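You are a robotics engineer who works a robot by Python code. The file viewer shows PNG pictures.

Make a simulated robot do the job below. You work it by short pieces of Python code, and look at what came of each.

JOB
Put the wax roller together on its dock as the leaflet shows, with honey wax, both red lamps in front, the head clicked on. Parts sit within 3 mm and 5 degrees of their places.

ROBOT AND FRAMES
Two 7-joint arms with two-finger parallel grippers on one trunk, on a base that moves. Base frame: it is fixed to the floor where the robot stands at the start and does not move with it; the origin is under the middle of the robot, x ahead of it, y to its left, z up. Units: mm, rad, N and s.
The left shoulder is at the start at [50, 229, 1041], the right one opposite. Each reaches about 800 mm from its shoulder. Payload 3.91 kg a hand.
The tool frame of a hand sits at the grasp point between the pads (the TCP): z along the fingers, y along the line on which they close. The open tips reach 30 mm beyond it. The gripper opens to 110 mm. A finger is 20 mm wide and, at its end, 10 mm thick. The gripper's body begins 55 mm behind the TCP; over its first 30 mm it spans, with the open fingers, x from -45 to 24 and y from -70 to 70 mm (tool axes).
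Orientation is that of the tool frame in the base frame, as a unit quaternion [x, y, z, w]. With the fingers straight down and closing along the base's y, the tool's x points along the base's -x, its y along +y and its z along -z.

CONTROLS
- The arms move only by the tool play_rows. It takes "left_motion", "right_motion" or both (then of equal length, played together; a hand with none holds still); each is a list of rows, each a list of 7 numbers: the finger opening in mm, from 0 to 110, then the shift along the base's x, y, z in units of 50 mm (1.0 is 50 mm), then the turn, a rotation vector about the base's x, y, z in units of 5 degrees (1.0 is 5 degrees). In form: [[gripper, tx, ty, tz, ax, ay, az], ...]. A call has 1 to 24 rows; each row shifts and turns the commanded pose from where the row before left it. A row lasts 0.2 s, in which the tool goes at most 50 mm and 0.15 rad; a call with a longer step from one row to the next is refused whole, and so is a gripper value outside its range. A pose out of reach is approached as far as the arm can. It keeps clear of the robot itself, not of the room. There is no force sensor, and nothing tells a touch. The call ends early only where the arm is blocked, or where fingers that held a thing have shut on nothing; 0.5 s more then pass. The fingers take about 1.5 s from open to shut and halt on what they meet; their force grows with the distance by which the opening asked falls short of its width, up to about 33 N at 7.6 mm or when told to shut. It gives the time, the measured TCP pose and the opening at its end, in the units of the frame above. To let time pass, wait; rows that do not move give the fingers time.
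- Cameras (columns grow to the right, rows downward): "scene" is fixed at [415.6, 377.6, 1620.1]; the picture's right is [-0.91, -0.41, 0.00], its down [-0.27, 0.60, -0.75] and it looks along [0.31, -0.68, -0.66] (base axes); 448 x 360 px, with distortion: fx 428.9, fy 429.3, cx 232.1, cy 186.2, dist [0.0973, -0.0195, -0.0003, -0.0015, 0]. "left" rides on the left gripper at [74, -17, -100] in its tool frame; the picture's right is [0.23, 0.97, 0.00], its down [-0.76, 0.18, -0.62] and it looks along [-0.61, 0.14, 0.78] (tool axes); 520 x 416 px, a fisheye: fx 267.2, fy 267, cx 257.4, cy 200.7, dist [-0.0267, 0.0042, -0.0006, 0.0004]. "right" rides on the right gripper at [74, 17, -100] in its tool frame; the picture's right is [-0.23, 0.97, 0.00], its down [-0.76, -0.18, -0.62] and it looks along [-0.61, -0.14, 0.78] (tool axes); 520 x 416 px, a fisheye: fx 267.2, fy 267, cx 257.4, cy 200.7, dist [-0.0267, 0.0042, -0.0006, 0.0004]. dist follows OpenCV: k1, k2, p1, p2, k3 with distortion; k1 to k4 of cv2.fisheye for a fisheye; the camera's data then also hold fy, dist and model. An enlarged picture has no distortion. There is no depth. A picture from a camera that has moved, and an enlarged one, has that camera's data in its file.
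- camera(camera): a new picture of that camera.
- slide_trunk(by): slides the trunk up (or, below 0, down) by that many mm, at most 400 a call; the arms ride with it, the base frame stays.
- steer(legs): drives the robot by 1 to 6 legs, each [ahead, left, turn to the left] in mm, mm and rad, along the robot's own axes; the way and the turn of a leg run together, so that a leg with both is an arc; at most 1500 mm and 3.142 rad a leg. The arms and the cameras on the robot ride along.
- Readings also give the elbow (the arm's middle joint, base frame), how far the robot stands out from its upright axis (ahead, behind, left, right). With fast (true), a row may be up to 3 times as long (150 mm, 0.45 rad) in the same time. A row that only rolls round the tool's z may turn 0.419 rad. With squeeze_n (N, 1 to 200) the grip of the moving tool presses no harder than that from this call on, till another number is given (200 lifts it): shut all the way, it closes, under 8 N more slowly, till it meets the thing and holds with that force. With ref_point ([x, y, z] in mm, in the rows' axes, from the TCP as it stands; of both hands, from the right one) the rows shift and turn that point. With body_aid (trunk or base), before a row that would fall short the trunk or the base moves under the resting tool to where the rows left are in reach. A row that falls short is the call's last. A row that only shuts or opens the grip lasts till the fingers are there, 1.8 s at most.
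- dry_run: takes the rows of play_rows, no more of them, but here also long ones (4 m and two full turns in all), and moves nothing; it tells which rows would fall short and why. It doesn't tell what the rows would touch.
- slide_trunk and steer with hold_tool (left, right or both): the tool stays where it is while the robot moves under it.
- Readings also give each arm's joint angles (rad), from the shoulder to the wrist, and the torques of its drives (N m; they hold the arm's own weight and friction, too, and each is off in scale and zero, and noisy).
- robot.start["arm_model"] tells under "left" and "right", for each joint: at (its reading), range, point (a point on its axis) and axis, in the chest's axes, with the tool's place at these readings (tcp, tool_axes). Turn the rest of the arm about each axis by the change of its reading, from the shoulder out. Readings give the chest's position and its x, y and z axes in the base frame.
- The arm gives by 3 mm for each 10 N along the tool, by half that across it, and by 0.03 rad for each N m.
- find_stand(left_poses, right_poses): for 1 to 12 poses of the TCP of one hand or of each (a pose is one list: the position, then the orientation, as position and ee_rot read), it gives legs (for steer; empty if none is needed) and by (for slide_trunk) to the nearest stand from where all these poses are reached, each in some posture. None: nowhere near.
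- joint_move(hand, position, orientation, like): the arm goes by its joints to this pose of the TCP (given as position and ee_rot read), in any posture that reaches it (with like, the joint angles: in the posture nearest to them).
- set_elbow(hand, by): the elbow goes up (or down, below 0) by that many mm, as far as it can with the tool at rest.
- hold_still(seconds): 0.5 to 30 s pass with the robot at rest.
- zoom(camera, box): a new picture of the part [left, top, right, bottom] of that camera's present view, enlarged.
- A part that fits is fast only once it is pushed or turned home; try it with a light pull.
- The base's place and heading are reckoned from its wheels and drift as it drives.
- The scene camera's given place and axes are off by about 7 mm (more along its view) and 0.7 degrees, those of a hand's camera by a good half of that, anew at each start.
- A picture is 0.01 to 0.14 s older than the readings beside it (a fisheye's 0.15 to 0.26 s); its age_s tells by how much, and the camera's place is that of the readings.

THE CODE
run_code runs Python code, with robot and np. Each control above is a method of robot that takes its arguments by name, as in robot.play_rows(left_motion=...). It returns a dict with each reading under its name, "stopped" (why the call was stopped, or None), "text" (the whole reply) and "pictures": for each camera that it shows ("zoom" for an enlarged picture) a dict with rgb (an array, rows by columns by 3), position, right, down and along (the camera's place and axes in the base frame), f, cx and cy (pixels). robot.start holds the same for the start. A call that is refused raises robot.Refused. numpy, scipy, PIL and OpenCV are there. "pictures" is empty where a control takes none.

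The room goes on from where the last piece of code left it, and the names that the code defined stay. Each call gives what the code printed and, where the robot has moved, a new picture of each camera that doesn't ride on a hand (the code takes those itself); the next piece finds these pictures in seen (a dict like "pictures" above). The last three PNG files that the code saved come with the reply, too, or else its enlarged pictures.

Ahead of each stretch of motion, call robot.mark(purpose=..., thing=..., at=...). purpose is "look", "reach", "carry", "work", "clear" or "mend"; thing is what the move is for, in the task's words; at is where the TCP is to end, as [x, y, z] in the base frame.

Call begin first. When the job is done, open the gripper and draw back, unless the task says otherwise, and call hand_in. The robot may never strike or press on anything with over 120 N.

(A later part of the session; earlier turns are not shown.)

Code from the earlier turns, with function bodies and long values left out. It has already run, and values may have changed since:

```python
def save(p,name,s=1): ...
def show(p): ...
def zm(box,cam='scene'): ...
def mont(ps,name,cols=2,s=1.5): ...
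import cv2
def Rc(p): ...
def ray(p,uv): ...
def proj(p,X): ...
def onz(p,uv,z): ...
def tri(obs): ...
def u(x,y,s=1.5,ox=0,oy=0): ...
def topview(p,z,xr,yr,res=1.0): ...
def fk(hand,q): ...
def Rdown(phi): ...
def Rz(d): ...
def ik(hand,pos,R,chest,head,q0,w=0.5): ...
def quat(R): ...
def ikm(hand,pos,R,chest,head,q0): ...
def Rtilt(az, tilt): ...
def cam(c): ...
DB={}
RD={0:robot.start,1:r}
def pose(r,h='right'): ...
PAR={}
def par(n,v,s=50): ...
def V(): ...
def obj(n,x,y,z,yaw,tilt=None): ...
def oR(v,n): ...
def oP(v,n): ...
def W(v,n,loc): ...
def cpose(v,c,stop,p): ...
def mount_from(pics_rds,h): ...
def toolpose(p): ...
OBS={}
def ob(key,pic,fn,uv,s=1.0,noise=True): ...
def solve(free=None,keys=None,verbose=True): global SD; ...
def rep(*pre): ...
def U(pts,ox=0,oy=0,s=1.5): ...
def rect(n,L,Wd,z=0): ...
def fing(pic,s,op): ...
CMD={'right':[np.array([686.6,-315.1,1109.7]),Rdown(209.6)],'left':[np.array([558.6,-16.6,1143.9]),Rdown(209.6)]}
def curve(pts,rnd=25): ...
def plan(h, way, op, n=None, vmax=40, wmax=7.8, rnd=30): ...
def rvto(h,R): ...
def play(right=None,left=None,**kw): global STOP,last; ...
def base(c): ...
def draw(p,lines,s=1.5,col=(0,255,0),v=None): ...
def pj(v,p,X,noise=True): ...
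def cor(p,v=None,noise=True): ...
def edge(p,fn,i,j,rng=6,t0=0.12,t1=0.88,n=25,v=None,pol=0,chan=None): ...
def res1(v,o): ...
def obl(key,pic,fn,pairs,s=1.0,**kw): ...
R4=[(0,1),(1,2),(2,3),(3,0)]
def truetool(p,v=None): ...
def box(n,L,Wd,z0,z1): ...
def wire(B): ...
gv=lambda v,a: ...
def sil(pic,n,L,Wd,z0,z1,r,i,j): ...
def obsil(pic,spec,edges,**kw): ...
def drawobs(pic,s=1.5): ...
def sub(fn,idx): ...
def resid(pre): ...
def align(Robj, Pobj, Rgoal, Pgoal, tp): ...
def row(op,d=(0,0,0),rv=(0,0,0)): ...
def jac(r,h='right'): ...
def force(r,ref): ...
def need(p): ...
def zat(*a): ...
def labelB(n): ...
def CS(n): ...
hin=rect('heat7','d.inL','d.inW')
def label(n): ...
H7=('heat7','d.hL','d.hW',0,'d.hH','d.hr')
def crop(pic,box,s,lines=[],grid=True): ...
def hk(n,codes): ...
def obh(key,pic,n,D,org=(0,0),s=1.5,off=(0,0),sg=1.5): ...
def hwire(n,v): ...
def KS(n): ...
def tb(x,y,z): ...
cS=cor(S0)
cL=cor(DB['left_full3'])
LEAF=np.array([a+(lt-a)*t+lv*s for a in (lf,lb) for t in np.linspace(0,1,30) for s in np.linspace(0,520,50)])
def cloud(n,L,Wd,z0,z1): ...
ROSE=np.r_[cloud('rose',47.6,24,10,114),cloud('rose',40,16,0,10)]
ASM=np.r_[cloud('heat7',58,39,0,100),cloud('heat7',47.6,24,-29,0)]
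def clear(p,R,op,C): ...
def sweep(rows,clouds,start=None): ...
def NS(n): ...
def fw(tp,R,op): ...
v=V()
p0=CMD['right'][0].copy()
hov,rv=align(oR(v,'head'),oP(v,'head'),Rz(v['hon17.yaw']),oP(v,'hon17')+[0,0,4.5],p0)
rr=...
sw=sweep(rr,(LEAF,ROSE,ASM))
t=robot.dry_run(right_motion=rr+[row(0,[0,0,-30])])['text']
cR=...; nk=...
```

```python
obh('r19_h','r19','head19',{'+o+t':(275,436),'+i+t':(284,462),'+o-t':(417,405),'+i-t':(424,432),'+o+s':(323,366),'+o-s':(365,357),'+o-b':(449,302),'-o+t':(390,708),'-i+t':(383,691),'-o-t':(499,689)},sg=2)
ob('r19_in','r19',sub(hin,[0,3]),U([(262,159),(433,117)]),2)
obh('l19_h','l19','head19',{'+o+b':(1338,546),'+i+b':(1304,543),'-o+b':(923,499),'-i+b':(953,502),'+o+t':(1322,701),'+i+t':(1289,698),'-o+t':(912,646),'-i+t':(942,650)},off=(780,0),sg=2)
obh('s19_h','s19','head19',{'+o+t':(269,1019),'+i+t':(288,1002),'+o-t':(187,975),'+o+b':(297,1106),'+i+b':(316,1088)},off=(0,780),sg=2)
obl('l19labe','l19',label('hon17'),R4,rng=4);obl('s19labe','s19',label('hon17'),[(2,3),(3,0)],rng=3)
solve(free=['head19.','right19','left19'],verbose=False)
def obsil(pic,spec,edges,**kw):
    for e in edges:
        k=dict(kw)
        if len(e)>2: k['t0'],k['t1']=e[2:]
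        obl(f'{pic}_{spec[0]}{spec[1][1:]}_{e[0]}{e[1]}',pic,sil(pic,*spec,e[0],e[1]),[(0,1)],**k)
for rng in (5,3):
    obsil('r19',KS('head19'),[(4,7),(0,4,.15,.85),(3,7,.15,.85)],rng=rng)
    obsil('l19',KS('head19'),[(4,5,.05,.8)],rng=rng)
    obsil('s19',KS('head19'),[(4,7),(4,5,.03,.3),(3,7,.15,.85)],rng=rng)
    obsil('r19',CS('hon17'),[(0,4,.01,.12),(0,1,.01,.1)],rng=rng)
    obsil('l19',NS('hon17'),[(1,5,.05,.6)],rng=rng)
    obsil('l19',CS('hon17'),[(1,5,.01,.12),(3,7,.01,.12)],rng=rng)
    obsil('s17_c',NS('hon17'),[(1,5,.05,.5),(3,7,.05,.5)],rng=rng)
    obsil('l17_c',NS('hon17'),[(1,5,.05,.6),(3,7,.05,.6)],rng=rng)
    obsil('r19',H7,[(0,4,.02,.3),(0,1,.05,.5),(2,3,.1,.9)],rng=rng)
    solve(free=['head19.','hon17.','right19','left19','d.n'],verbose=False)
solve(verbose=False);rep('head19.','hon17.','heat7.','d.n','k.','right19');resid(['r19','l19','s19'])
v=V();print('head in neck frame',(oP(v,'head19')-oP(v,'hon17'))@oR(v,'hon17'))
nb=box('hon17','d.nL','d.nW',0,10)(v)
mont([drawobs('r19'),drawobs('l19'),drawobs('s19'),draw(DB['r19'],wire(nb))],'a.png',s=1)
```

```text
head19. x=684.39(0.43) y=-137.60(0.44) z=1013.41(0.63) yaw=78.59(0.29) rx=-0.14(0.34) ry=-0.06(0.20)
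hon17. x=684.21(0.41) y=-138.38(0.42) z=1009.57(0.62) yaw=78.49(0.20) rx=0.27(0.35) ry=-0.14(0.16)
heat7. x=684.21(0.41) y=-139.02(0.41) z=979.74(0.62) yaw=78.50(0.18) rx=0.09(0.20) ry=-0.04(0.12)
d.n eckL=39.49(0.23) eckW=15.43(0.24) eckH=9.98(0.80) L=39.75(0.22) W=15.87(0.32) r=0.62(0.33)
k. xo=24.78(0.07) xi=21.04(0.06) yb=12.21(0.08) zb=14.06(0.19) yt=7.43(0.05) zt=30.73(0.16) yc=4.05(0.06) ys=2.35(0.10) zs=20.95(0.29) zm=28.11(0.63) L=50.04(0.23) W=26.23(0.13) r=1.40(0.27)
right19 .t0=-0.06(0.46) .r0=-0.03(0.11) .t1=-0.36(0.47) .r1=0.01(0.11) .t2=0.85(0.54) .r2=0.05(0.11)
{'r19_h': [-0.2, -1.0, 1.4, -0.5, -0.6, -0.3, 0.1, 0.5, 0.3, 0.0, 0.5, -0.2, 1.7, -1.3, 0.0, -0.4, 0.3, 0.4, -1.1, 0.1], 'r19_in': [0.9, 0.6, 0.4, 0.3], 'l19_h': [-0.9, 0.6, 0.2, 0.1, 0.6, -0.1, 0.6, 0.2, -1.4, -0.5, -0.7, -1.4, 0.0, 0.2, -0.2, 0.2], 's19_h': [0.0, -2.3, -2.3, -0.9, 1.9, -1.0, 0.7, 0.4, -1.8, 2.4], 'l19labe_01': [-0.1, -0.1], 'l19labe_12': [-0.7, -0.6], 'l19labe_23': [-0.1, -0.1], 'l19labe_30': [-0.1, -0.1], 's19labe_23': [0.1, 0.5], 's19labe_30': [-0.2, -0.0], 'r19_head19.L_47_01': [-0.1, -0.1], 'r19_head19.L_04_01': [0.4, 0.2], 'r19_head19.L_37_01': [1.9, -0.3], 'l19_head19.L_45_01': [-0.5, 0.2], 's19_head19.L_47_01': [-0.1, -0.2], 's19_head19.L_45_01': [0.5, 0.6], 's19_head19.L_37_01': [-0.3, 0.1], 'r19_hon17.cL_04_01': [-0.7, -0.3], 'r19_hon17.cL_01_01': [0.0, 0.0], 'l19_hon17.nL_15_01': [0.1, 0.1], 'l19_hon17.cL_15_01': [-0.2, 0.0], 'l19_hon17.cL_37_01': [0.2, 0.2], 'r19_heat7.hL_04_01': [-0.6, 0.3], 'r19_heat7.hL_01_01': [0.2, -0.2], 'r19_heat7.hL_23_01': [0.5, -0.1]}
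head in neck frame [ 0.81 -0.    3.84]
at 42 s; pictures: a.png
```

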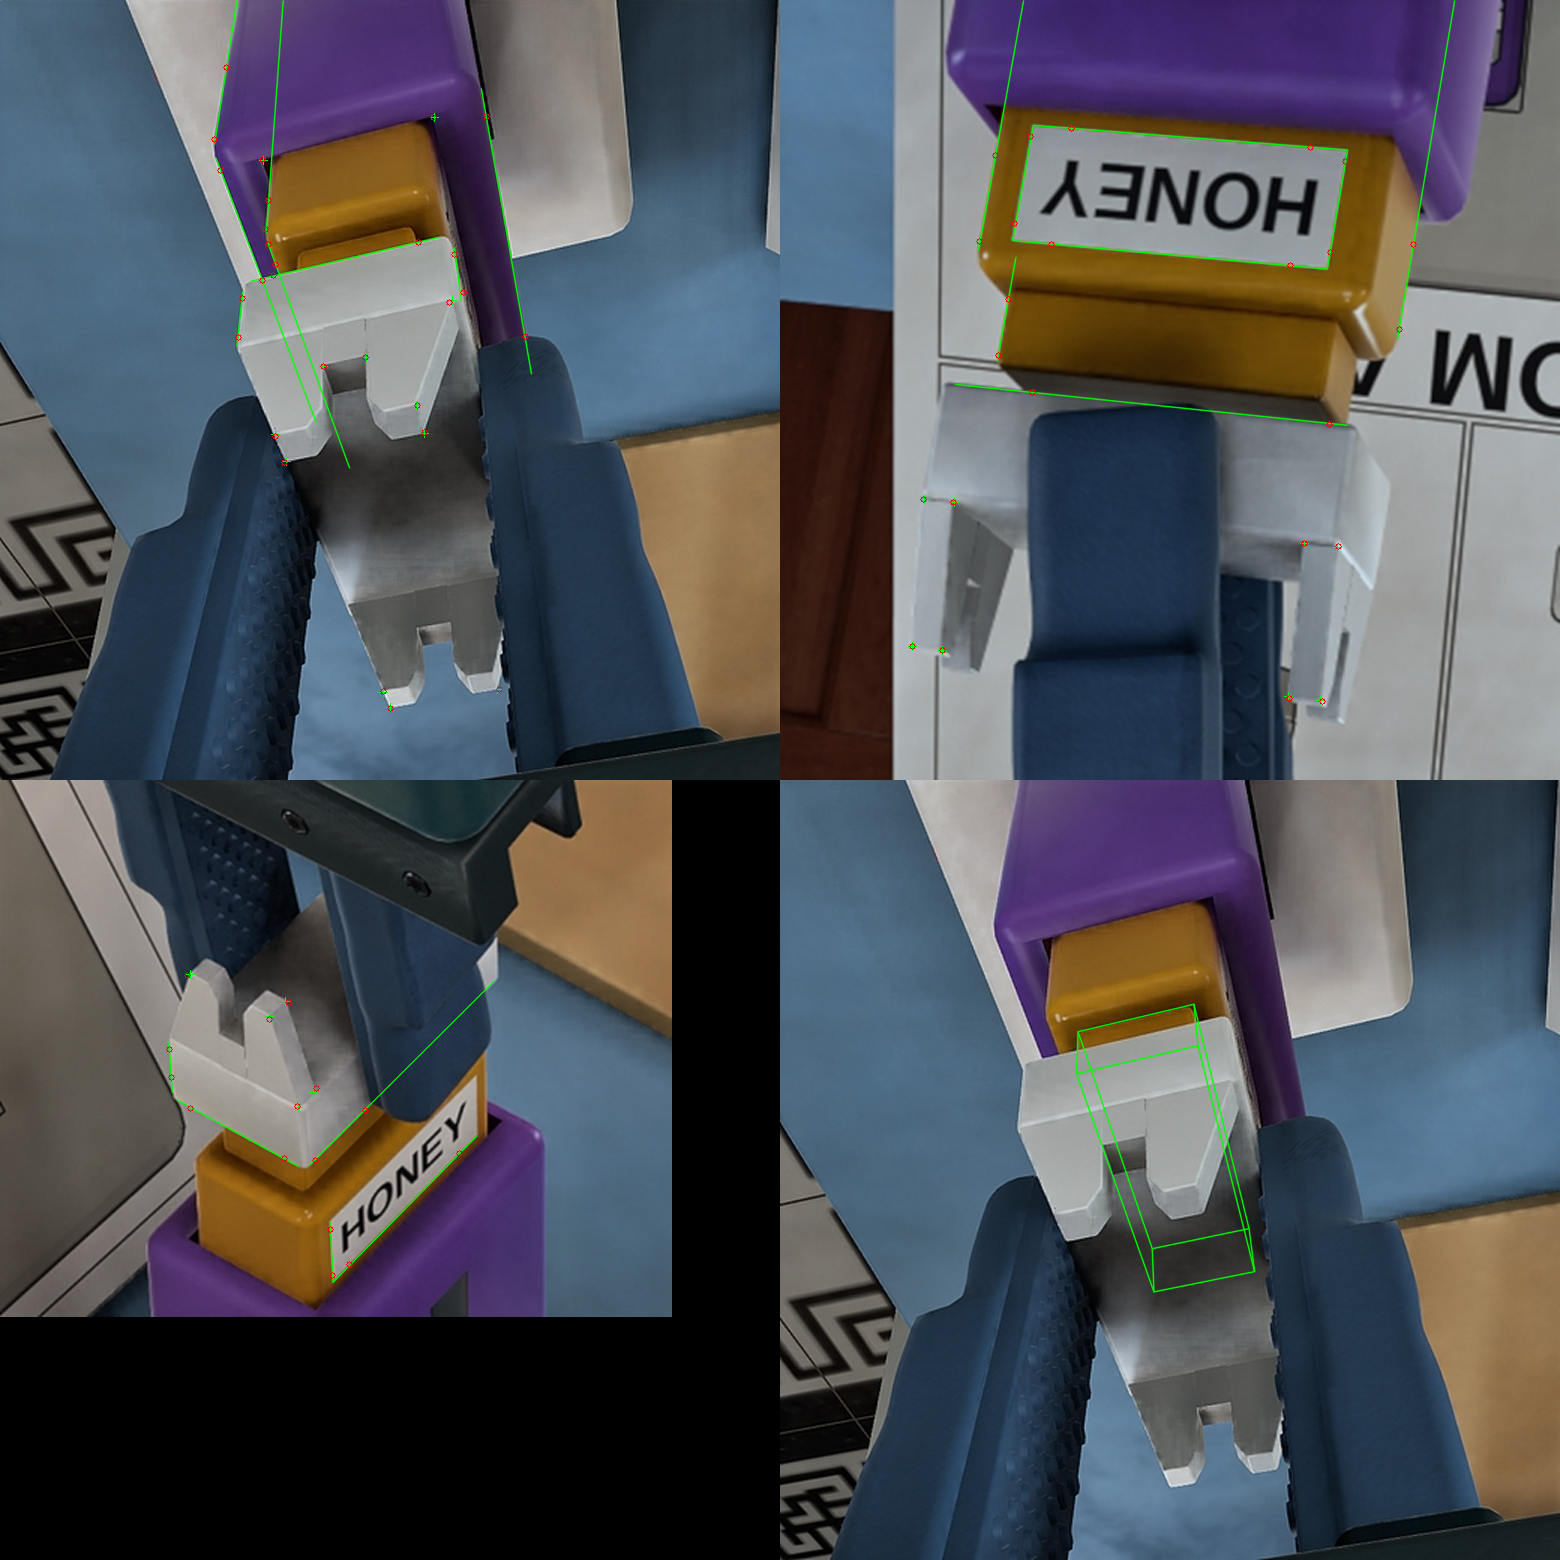

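```python
d=oR(v,'hon17')@[-0.7,0,-1.3]
robot.mark(purpose='carry',thing='roller head onto the cartridge',at=(CMD['right'][0]+d+[0,0,-11.5]).tolist())
r=play(right=[row(0,d,(0,0.1,-0.1))]+[row(0,[0,0,-a]) for a in (1.2,1.3,1.5,2.5,2.5,2.5)]+[row(0),row(0)]);print(force(r,RD[19]))
def look3(tag):
    global cR
    cR=base('right')
    return [zat('right',cR,nk+[0,0,0],48,'r'+tag),zat('left',cL,nk+[0,0,0],45,'l'+tag),zat('scene',cS,nk+[0,0,0],42,'s'+tag)]
A=look3('20');mont([draw(a,[label('hon17')(v)]) for a in A],'a.png',s=1)
```

```text
stop 20 t 43.4 stopped: None ["right joints allow a turn about the tool's z of: [2.793, -3.142]"]
right [ 684.  -133.6 1039.5] err [-0.86 -0.09  4.98] rot err [-0.41 -0.12  0.26] open 25.2 
  q [-0.84, 2.508, 0.853, 1.916, -1.063, 1.381, 0.112] tau [7.89, 2.06, 3.24, -1.0, -0.12, -0.49, -0.02] elbow [650.0, -375.6, 1327.0] chest [233.8, -156.7, 1162.1]
[ 0.43 -2.37  6.73]
at 43 s; pictures: scene, a.png
```

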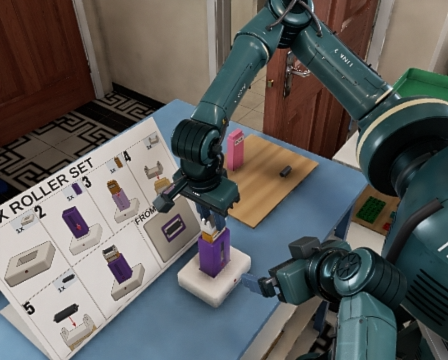

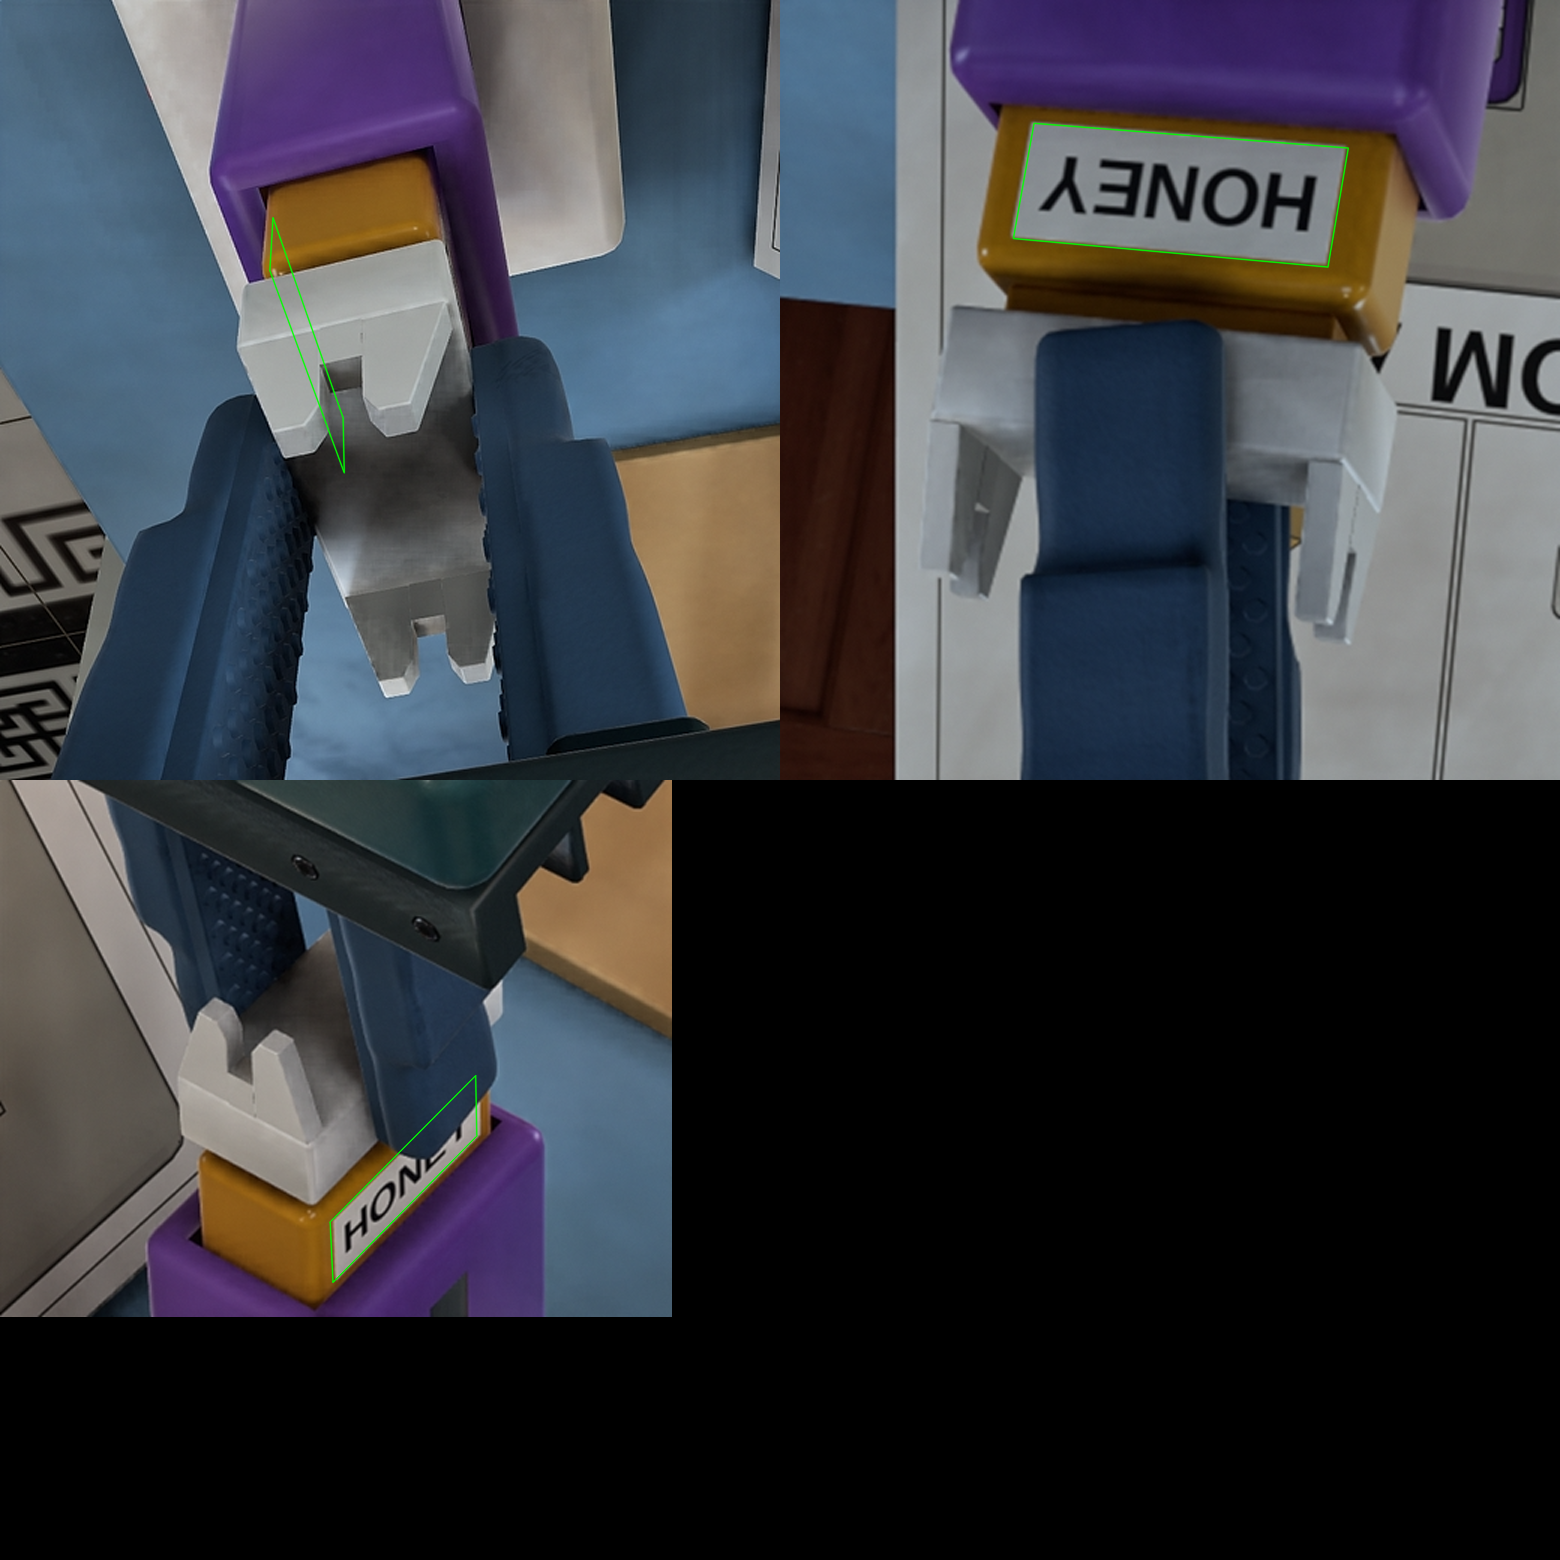

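```python
def track(picA,XA,picB,guess,h=14,srch=25):
    v=V();a=pj(v,DB[picA],XA)[0];b=pj(v,DB[picB],guess)[0]
    IA=np.asarray(DB[picA]['rgb']).astype(np.float32).mean(2);IB=np.asarray(DB[picB]['rgb']).astype(np.float32).mean(2)
    T=cv2.getRectSubPix(IA,(2*h+1,2*h+1),tuple(map(float,a)));S=cv2.getRectSubPix(IB,(2*(h+srch)+1,)*2,tuple(map(float,b)))
    M=cv2.matchTemplate(S,T,cv2.TM_CCOEFF_NORMED);M2=cv2.resize(M,None,fx=8,fy=8,interpolation=cv2.INTER_CUBIC);_,mx,_,l=cv2.minMaxLoc(M2)
    return b+(np.array(l)+.5)/8-.5-srch,mx
def headpose(tag,dz,cdz=0):
    v=V();n='head'+tag;obj(n,*(oP(v,'hon17')+[0,0,dz]),v['hon17.yaw'],tilt=2);v=V();keys=[]
    for c,codes in (('l',['+o+b','+i+b','-o+b','-i+b']),('s',['+o+t','+i+t','+o+b','+o-t'])):
        for code in codes:
            uv,q=track(c+'19',hk('head19',[code])(v),c+tag,hk(n,[code])(v))
            if q>.7: ob(f'{c}{tag}_{code}',c+tag,hk(n,[code]),[uv],1.5);keys.append(f'{c}{tag}_{code}')
    k=f"left{DB['l'+tag]['stop']}"
    for s in [f'.{c}{i}' for c in 'tr' for i in range(3)]: PAR[k+s][0]=PAR['left19'+s][0]
    solve(free=[n+'.'],keys=keys,verbose=False);v=V()
    X=label('hon17')(v).mean(0);uv,q=track('l19',X,'l'+tag,X+[0,0,cdz],h=30);sc=pj(v,DB['l'+tag],[X,X+[0,0,1]])
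    print(len(keys),'head rel. neck top',(oP(v,n)-oP(v,'hon17'))@oR(v,'hon17'),'tilt',round(v[n+'.rx'],2),round(v[n+'.ry'],2),'yaw',round(v[n+'.yaw'],1),'| cartridge rise',round((uv-sc[0])[1]/(sc[1]-sc[0])[1],2),round(q,2))
    for k in keys: del OBS[k]
headpose('20',-5)
robot.mark(purpose='work',thing='click the head onto the cartridge',at=(CMD['right'][0]+[0,0,-1]).tolist())
r=play(right=[row(0,[0,0,-2.5])]*4+[row(0),row(0)]);print(force(r,RD[19]))
A=look3('21');headpose('21',-8);mont([draw(a,[label('hon17')(v)]) for a in A],'a.png',s=1)
```

```text
8 head rel. neck top [-0.02 -0.52 -5.44] tilt -0.86 -0.25 yaw 79.5 | cartridge rise -0.46 1.0
stop 21 t 44.7 stopped: None ["right joints allow a turn about the tool's z of: [2.793, -3.142]"]
right [ 683.9 -131.6 1033.5] err [-0.96  1.91  8.98] rot err [-0.52 -0.36  0.2 ] open 25.2 
  q [-0.848, 2.515, 0.846, 1.918, -1.07, 1.368, 0.115] tau [4.2, 2.19, 1.38, 0.22, -0.12, -1.34, 0.01] elbow [650.2, -374.5, 1322.3] chest [232.9, -155.6, 1160.6]
[ 0.48 -3.96 17.39]
7 head rel. neck top [  1.02  -0.68 -10.42] tilt -1.89 -0.55 yaw 80.0 | cartridge rise -0.82 0.97
at 45 s; pictures: scene, a.png
```

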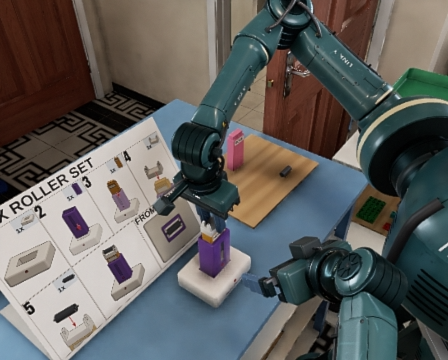

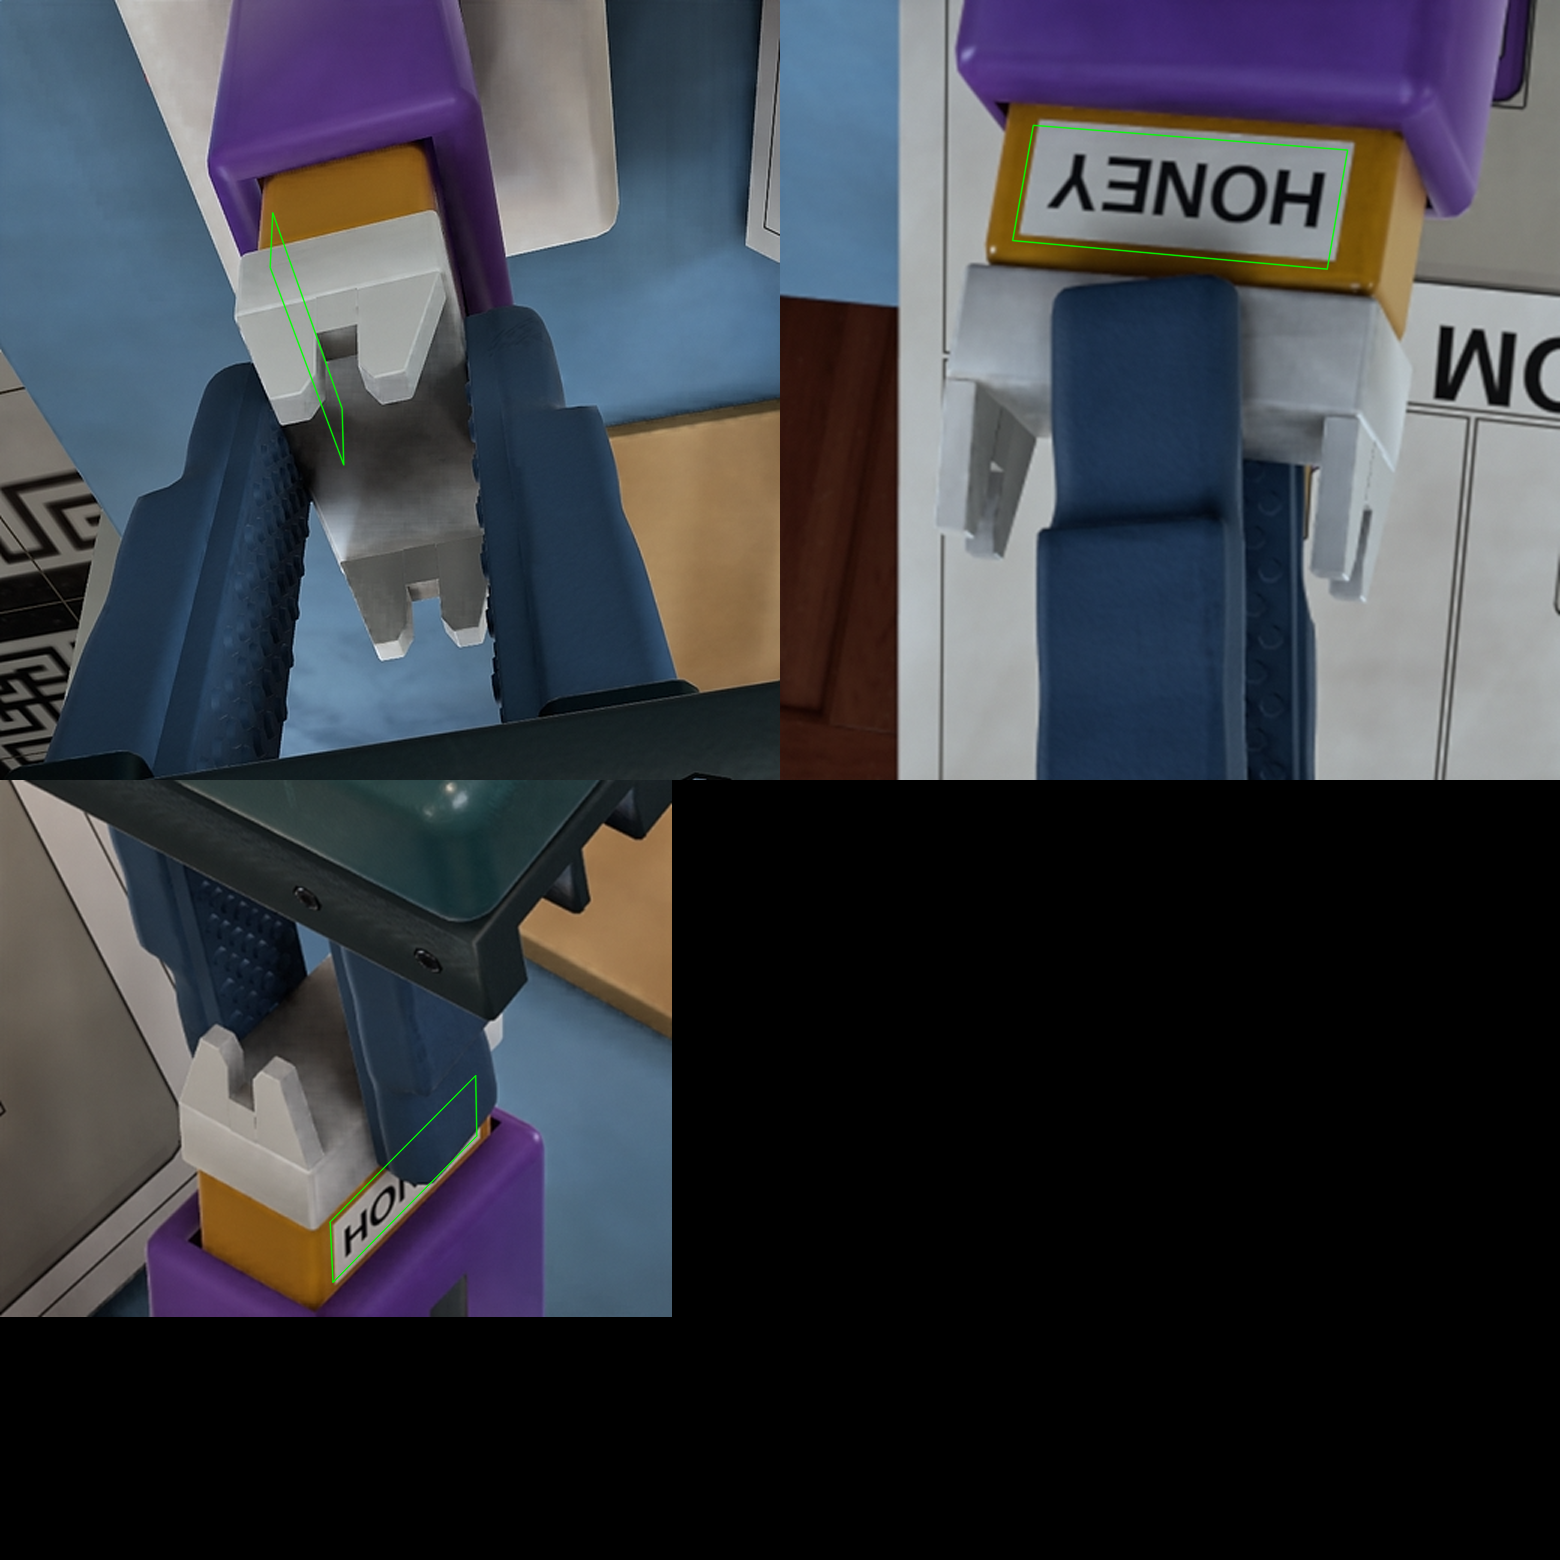

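```python
robot.mark(purpose='work',thing='light pull on the head to check the click',at=(CMD['right'][0]+[0,0,13]).tolist())
r=play(right=[row(0,[0,0,a]) for a in (4,4.5,2.5,2)]+[row(0),row(0)]);print(force(r,RD[19]))
A=look3('22');headpose('22',-6,4);mont([draw(a,[label('hon17')(v),hin(v)]) for a in A],'a.png',s=1)
```

```text
stop 22 t 46.0 stopped: None ["right joints allow a turn about the tool's z of: [2.793, -3.142]"]
right [ 684.4 -133.6 1037.5] err [-0.46 -0.09 -0.02] rot err [-0.16 -0.08  0.1 ] open 25.2 
  q [-0.836, 2.508, 0.848, 1.918, -1.058, 1.375, 0.108] tau [10.71, 1.98, 4.97, -2.07, -0.1, 0.22, 0.02] elbow [650.4, -379.5, 1327.2] chest [233.9, -155.6, 1160.6]
[ 0.46 -1.51 -1.68]
8 head rel. neck top [-0.75 -0.5  -6.82] tilt -0.2 -0.02 yaw 78.9 | cartridge rise 2.98 0.97
at 46 s; pictures: scene, a.png
```

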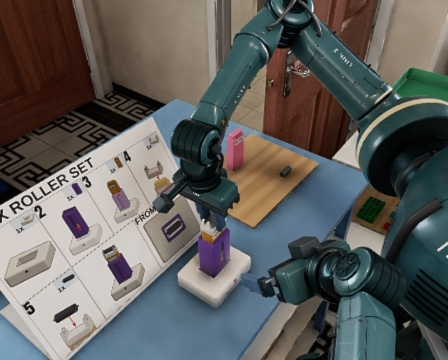

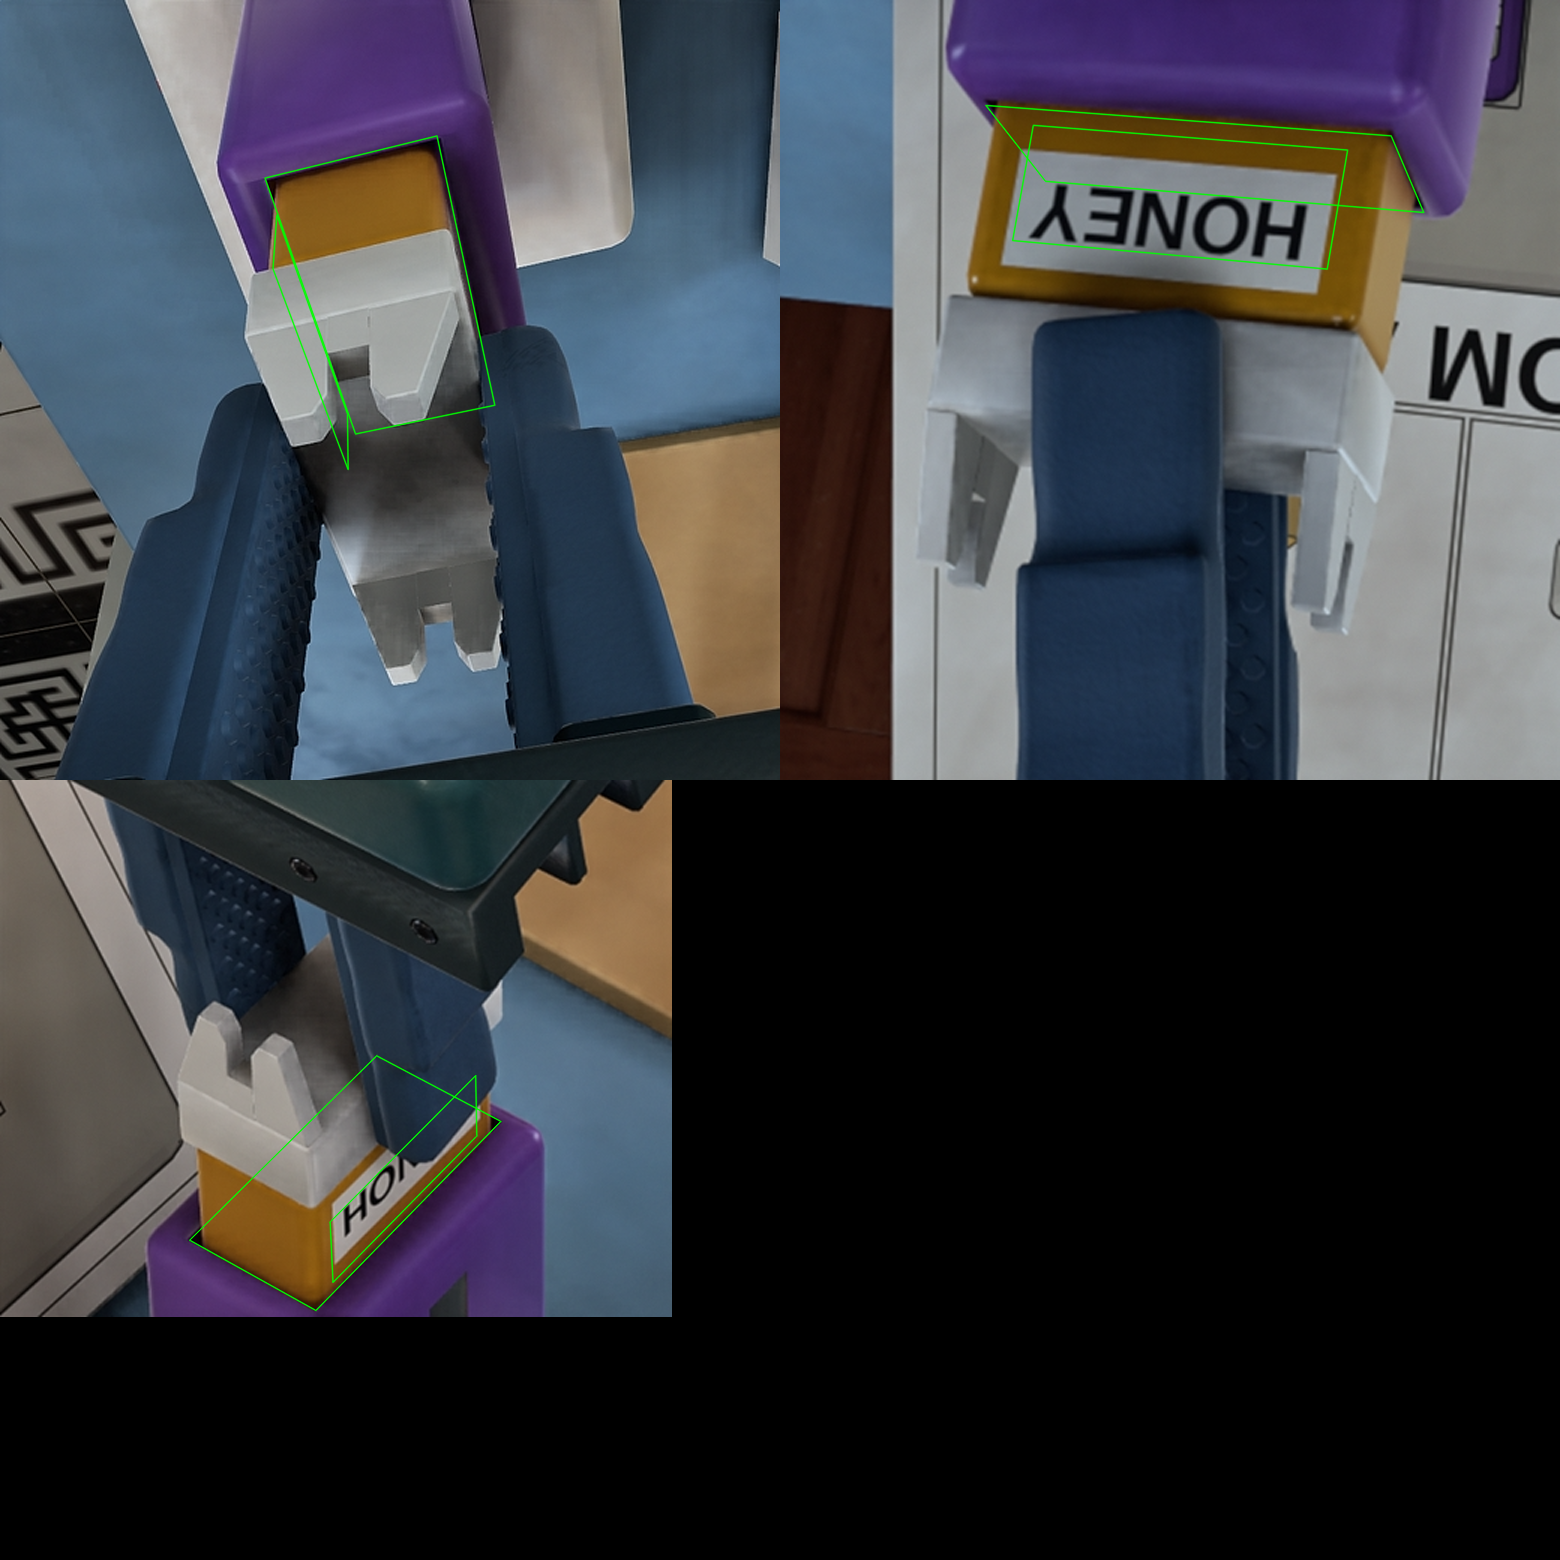

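```python
obj('roll',660,-515,854,87);par('o.R',7.5,1);par('o.P',25.5,1.5);par('o.H',20,1);par('o.r',2,.3)
def pins(n): return lambda v:W(v,n,[[v['o.P'],0,0],[-v['o.P'],0,0]])
ob('r1_roll','r1_roll',pins('roll'),U([(1423,1249),(1081,1043)],780,780),2)
ob('s_roll','s_roll',sub(pins('roll'),[0]),U([(266,862)],0,537),1.5)
ob('l3_roll','l3_heat',sub(pins('roll'),[0]),U([(432,872)],0,780),1.5)
solve(free=['roll.','o.']);rep('roll.','o.')
def cyl(pic,n,side,x0,x1,rad):
    C=cor(DB[pic])['position']
    def f(v):
        a,b=W(v,n,[[gv(v,x0),0,0],[gv(v,x1),0,0]]);nn=np.cross(b-a,a-C);nn*=side*v[rad]/np.linalg.norm(nn);return np.array([a+nn,b+nn])
    return f
def obcyl(pic,n,sides=(1,-1),x=(-18,18),rad='o.R',**kw):
    for s in sides: obl(f'{pic}_{n}_cyl{s}_{x[0]}',pic,cyl(pic,n,s,x[0],x[1],rad),[(0,1)],**kw)
def circ(v,n,x,r): 
    t=np.linspace(0,2*np.pi,40);return W(v,n,np.c_[np.full(40,x),r*np.cos(t),r*np.sin(t)])
def rwire(n,v): return [circ(v,n,s*(v['o.H']-1),v['o.R']) for s in (1,-1)]+[circ(v,n,s*v['o.P'],v['o.r']) for s in (1,-1)]
v=V();zat('left',cL,oP(v,'roll'),55,'l22_roll');zat('scene',cS,oP(v,'roll'),55,'s22_roll')
for rng in (7,3):
    for pic in ('r1_roll','r10_roll','s22_roll'): obcyl(pic,'roll',rng=rng,chan=[1,0,-1])
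    solve(free=['roll.','o.'],verbose=False)
rep('roll.','o.');v=V();resid(['r1_roll','r10_roll','s22_roll','s_roll'])
mont([draw(DB[k],rwire('roll',v)) for k in ('r1_roll','r10_roll','s22_roll','l22_roll')],'a.png',s=1)
```

```text
rms px {'r1_roll': 0.7, 's_roll': 0.2, 'l3_roll': 0.8}
roll. x=654.61(0.29) y=-527.16(0.57) z=855.35(0.70) yaw=76.30(0.69)
o. R=7.50(1.00) P=24.60(0.27) H=20.00(1.00) r=2.00(0.30)
roll. x=654.67(0.09) y=-527.50(0.24) z=854.79(0.16) yaw=75.88(0.28)
o. R=7.89(0.07) P=24.54(0.24) H=20.00(1.00) r=2.00(0.30)
{'r1_roll': [-0.2, 1.7, 0.3, -0.7], 's_roll': [-0.1, 0.4], 'r1_roll_roll_cyl1_-18_01': [0.0, -0.0], 'r1_roll_roll_cyl-1_-18_01': [-0.5, -0.3], 'r10_roll_roll_cyl1_-18_01': [-0.6, -0.6], 'r10_roll_roll_cyl-1_-18_01': [0.8, 0.8], 's22_roll_roll_cyl1_-18_01': [0.8, 1.1], 's22_roll_roll_cyl-1_-18_01': [-1.0, -0.7]}
at 46 s; pictures: a.png
```

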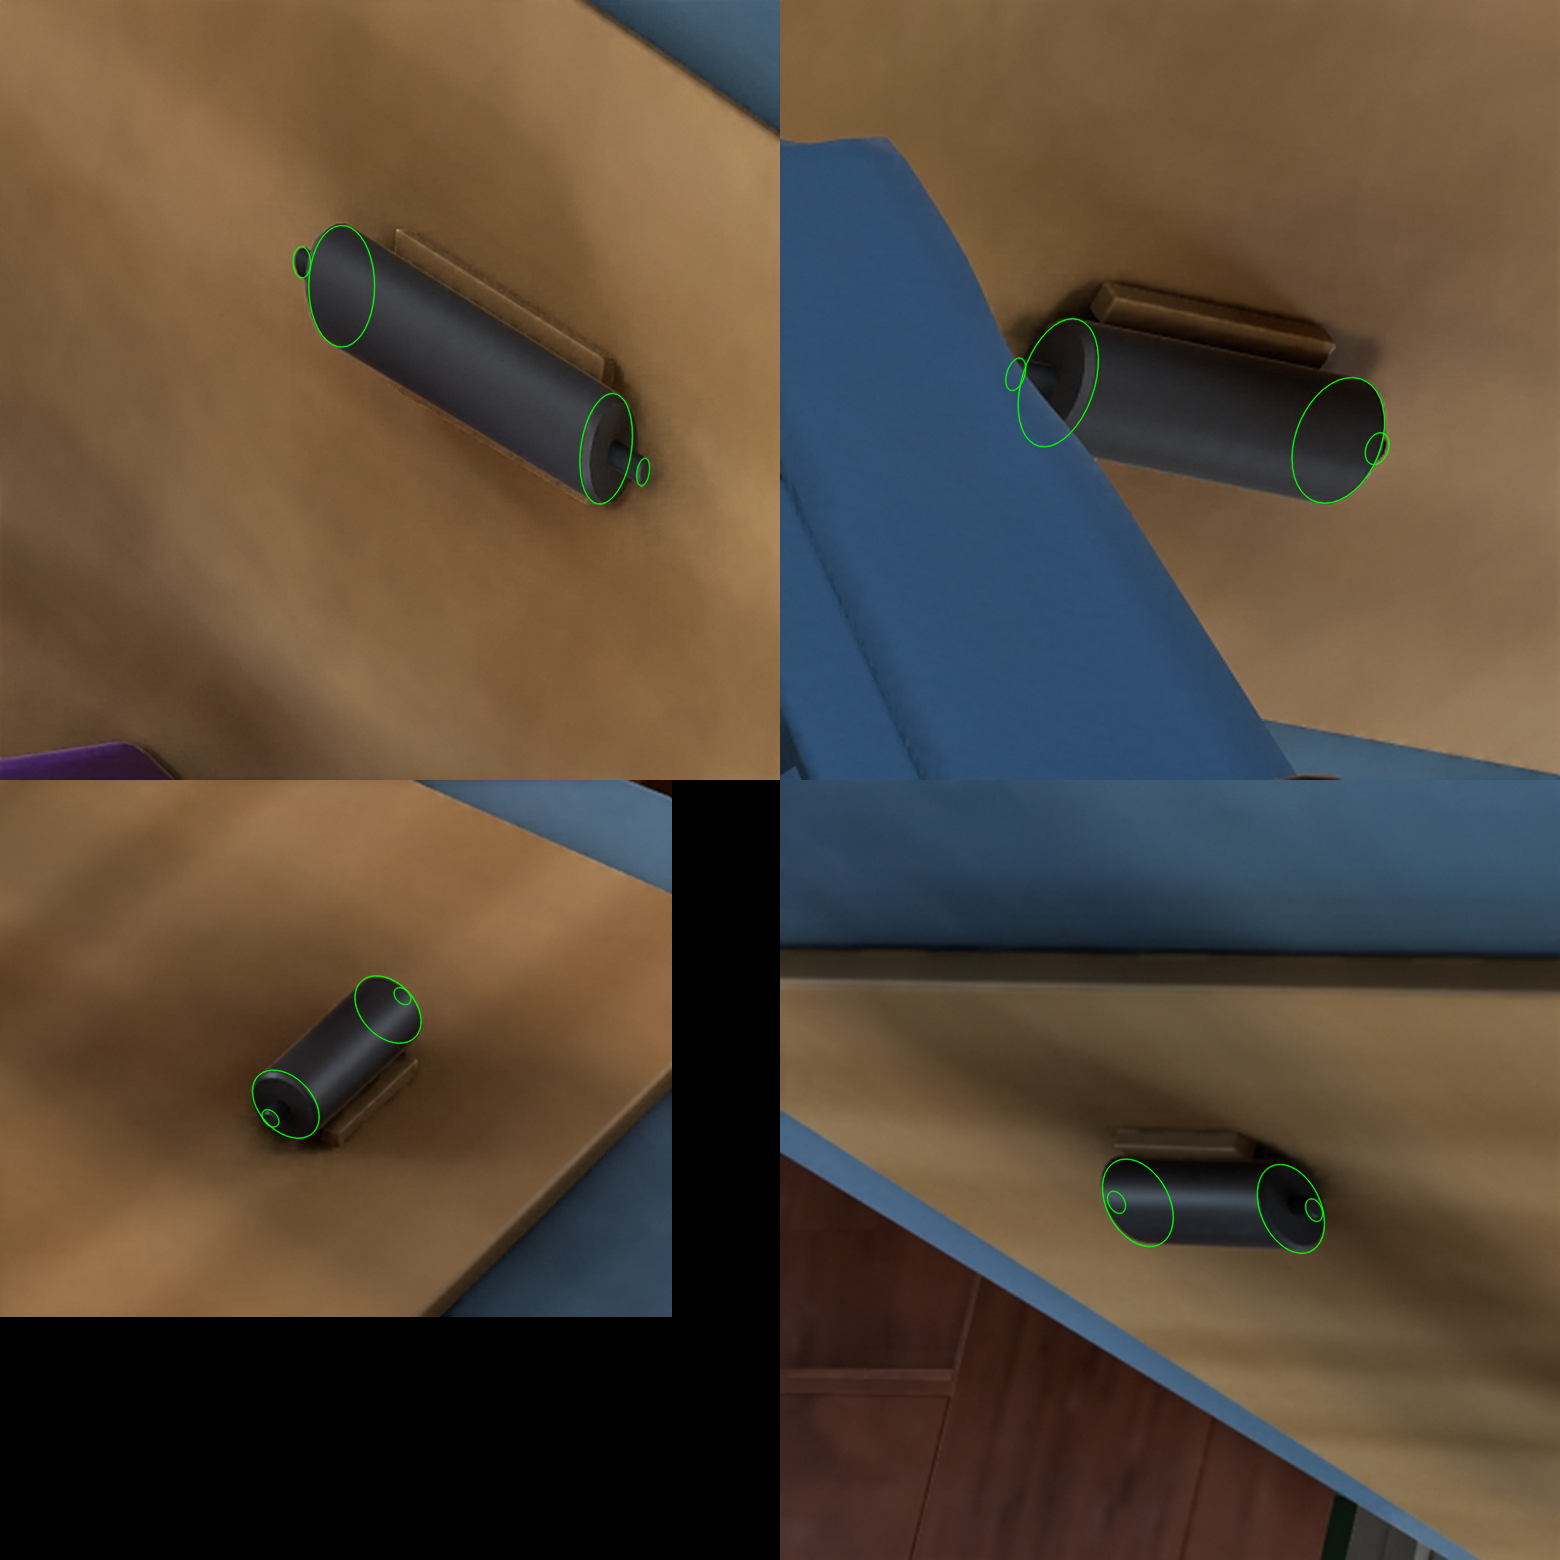

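```python
v=V();ro=oP(v,'roll')
robot.mark(purpose='work',thing='seat the cartridge with the head again',at=(CMD['right'][0]+[0,0.4,-4]).tolist())
r=play(right=[row(0,[0,0.4,-2.2]),row(0,[0,0,-1.8])])
robot.mark(purpose='clear',thing='roller head',at=CMD['right'][0].tolist())
r=play(right=[row(40)])
p0=CMD['right'][0].copy();rv=rvto('right',Rdown(v['roll.yaw']));hov=ro+[0,0,50]
rr=plan('right',[(p0+[0,0,20],0*rv),(p0+[0,0,56],0*rv),([672,-260,1075],rv*.5),(hov+[0,0,45],rv),(hov,rv)],40,vmax=44,rnd=40)
for rw in rr[5:]: rw[0]=34.
rr+=[row(34),row(34)]
ASM=np.r_[cloud('heat7',58,39,0,100),cloud('heat7',50,26,-51,0)]
sw=sweep(rr,(LEAF,ROSE,ASM));print(len(rr),sw.T.round())
t=robot.dry_run(right_motion=rr+[row(34,[0,0,-25])])['text'];print(t)
if t.startswith('every') and sw.min()>5:
    robot.mark(purpose='reach',thing='black roller',at=(ro+[0,0,26]).tolist())
    r=play(right=rr)
    cR=base('right')
    A=[zat('right',cR,ro+[0,0,5],38,'r25'),zat('left',cL,ro+[0,0,15],55,'l25_roll'),zat('left',cL,nk+[0,0,-5],45,'l25'),zat('scene',cS,nk+[0,0,-5],42,'s25')]
    mont([draw(a,rwire('roll',v)+[label('hon17')(v)]) for a in A],'a.png',s=1)
```

```text
stop 23 t 46.7 stopped: None ["right joints allow a turn about the tool's z of: [2.793, -3.142]"]
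right [ 685.  -133.3 1032.5] err [ 0.14 -0.19 -1.02] rot err [-0.25 -0.15  0.1 ] open 25.2 
  q [-0.841, 2.51, 0.843, 1.92, -1.065, 1.367, 0.112] tau [10.45, 1.85, 4.69, -1.59, -0.02, 0.19, -0.03] elbow [649.3, -376.7, 1323.6] chest [233.9, -155.6, 1160.7]
stop 24 t 47.2 stopped: None ["right joints allow a turn about the tool's z of: [2.793, -3.142]"]
right [ 684.5 -135.  1034. ] err [-0.36 -1.89  0.48] rot err [-0.25 -0.15  0.1 ] open 40.1 
  q [-0.84, 2.51, 0.843, 1.923, -1.065, 1.365, 0.113] tau [9.96, 1.97, 4.58, -2.0, 0.01, 0.22, -0.03] elbow [650.4, -379.1, 1325.8] chest [233.9, -155.6, 1160.7]
16 [[133. 137. 145. 153. 152. 151. 148. 145. 141. 138. 137. 137. 139. 143. 140. 133. 129. 128. 130. 135. 142. 152. 162. 174. 176. 180. 179. 178. 178.
  178. 178. 178.]
 [334. 336. 337. 340. 323. 306. 288. 270. 252. 234. 218. 200. 183. 166. 151. 136. 123. 113. 105. 100.  97.  93.  90.  81.  73.  67.  64.  63.  63.
   63.  63.  63.]
 [  6.   6.   7.  20.  22.  24.  34.  50.  68.  86. 102.  97.  92.  92.  96. 105. 116. 129. 145. 161. 178. 196. 213. 230. 235. 240. 240. 240. 240.
  240. 240. 240.]]
every row is in reach
stop 25 t 50.8 stopped: None ["right joints allow a turn about the tool's z of: [4.014, -2.094]"]
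right [ 653.9 -527.   904. ] err [-0.77  0.5  -0.79] rot err [-0.14  0.18 -0.1 ] open 33.9 
  q [-0.915, 0.806, 1.086, 2.108, -1.943, 1.81, -0.969] tau [-1.44, 6.13, 5.22, 3.23, -0.02, 0.06, 0.0] elbow [374.8, -610.8, 1034.0] chest [233.8, -155.6, 1161.0]
at 51 s; pictures: scene, a.png
```

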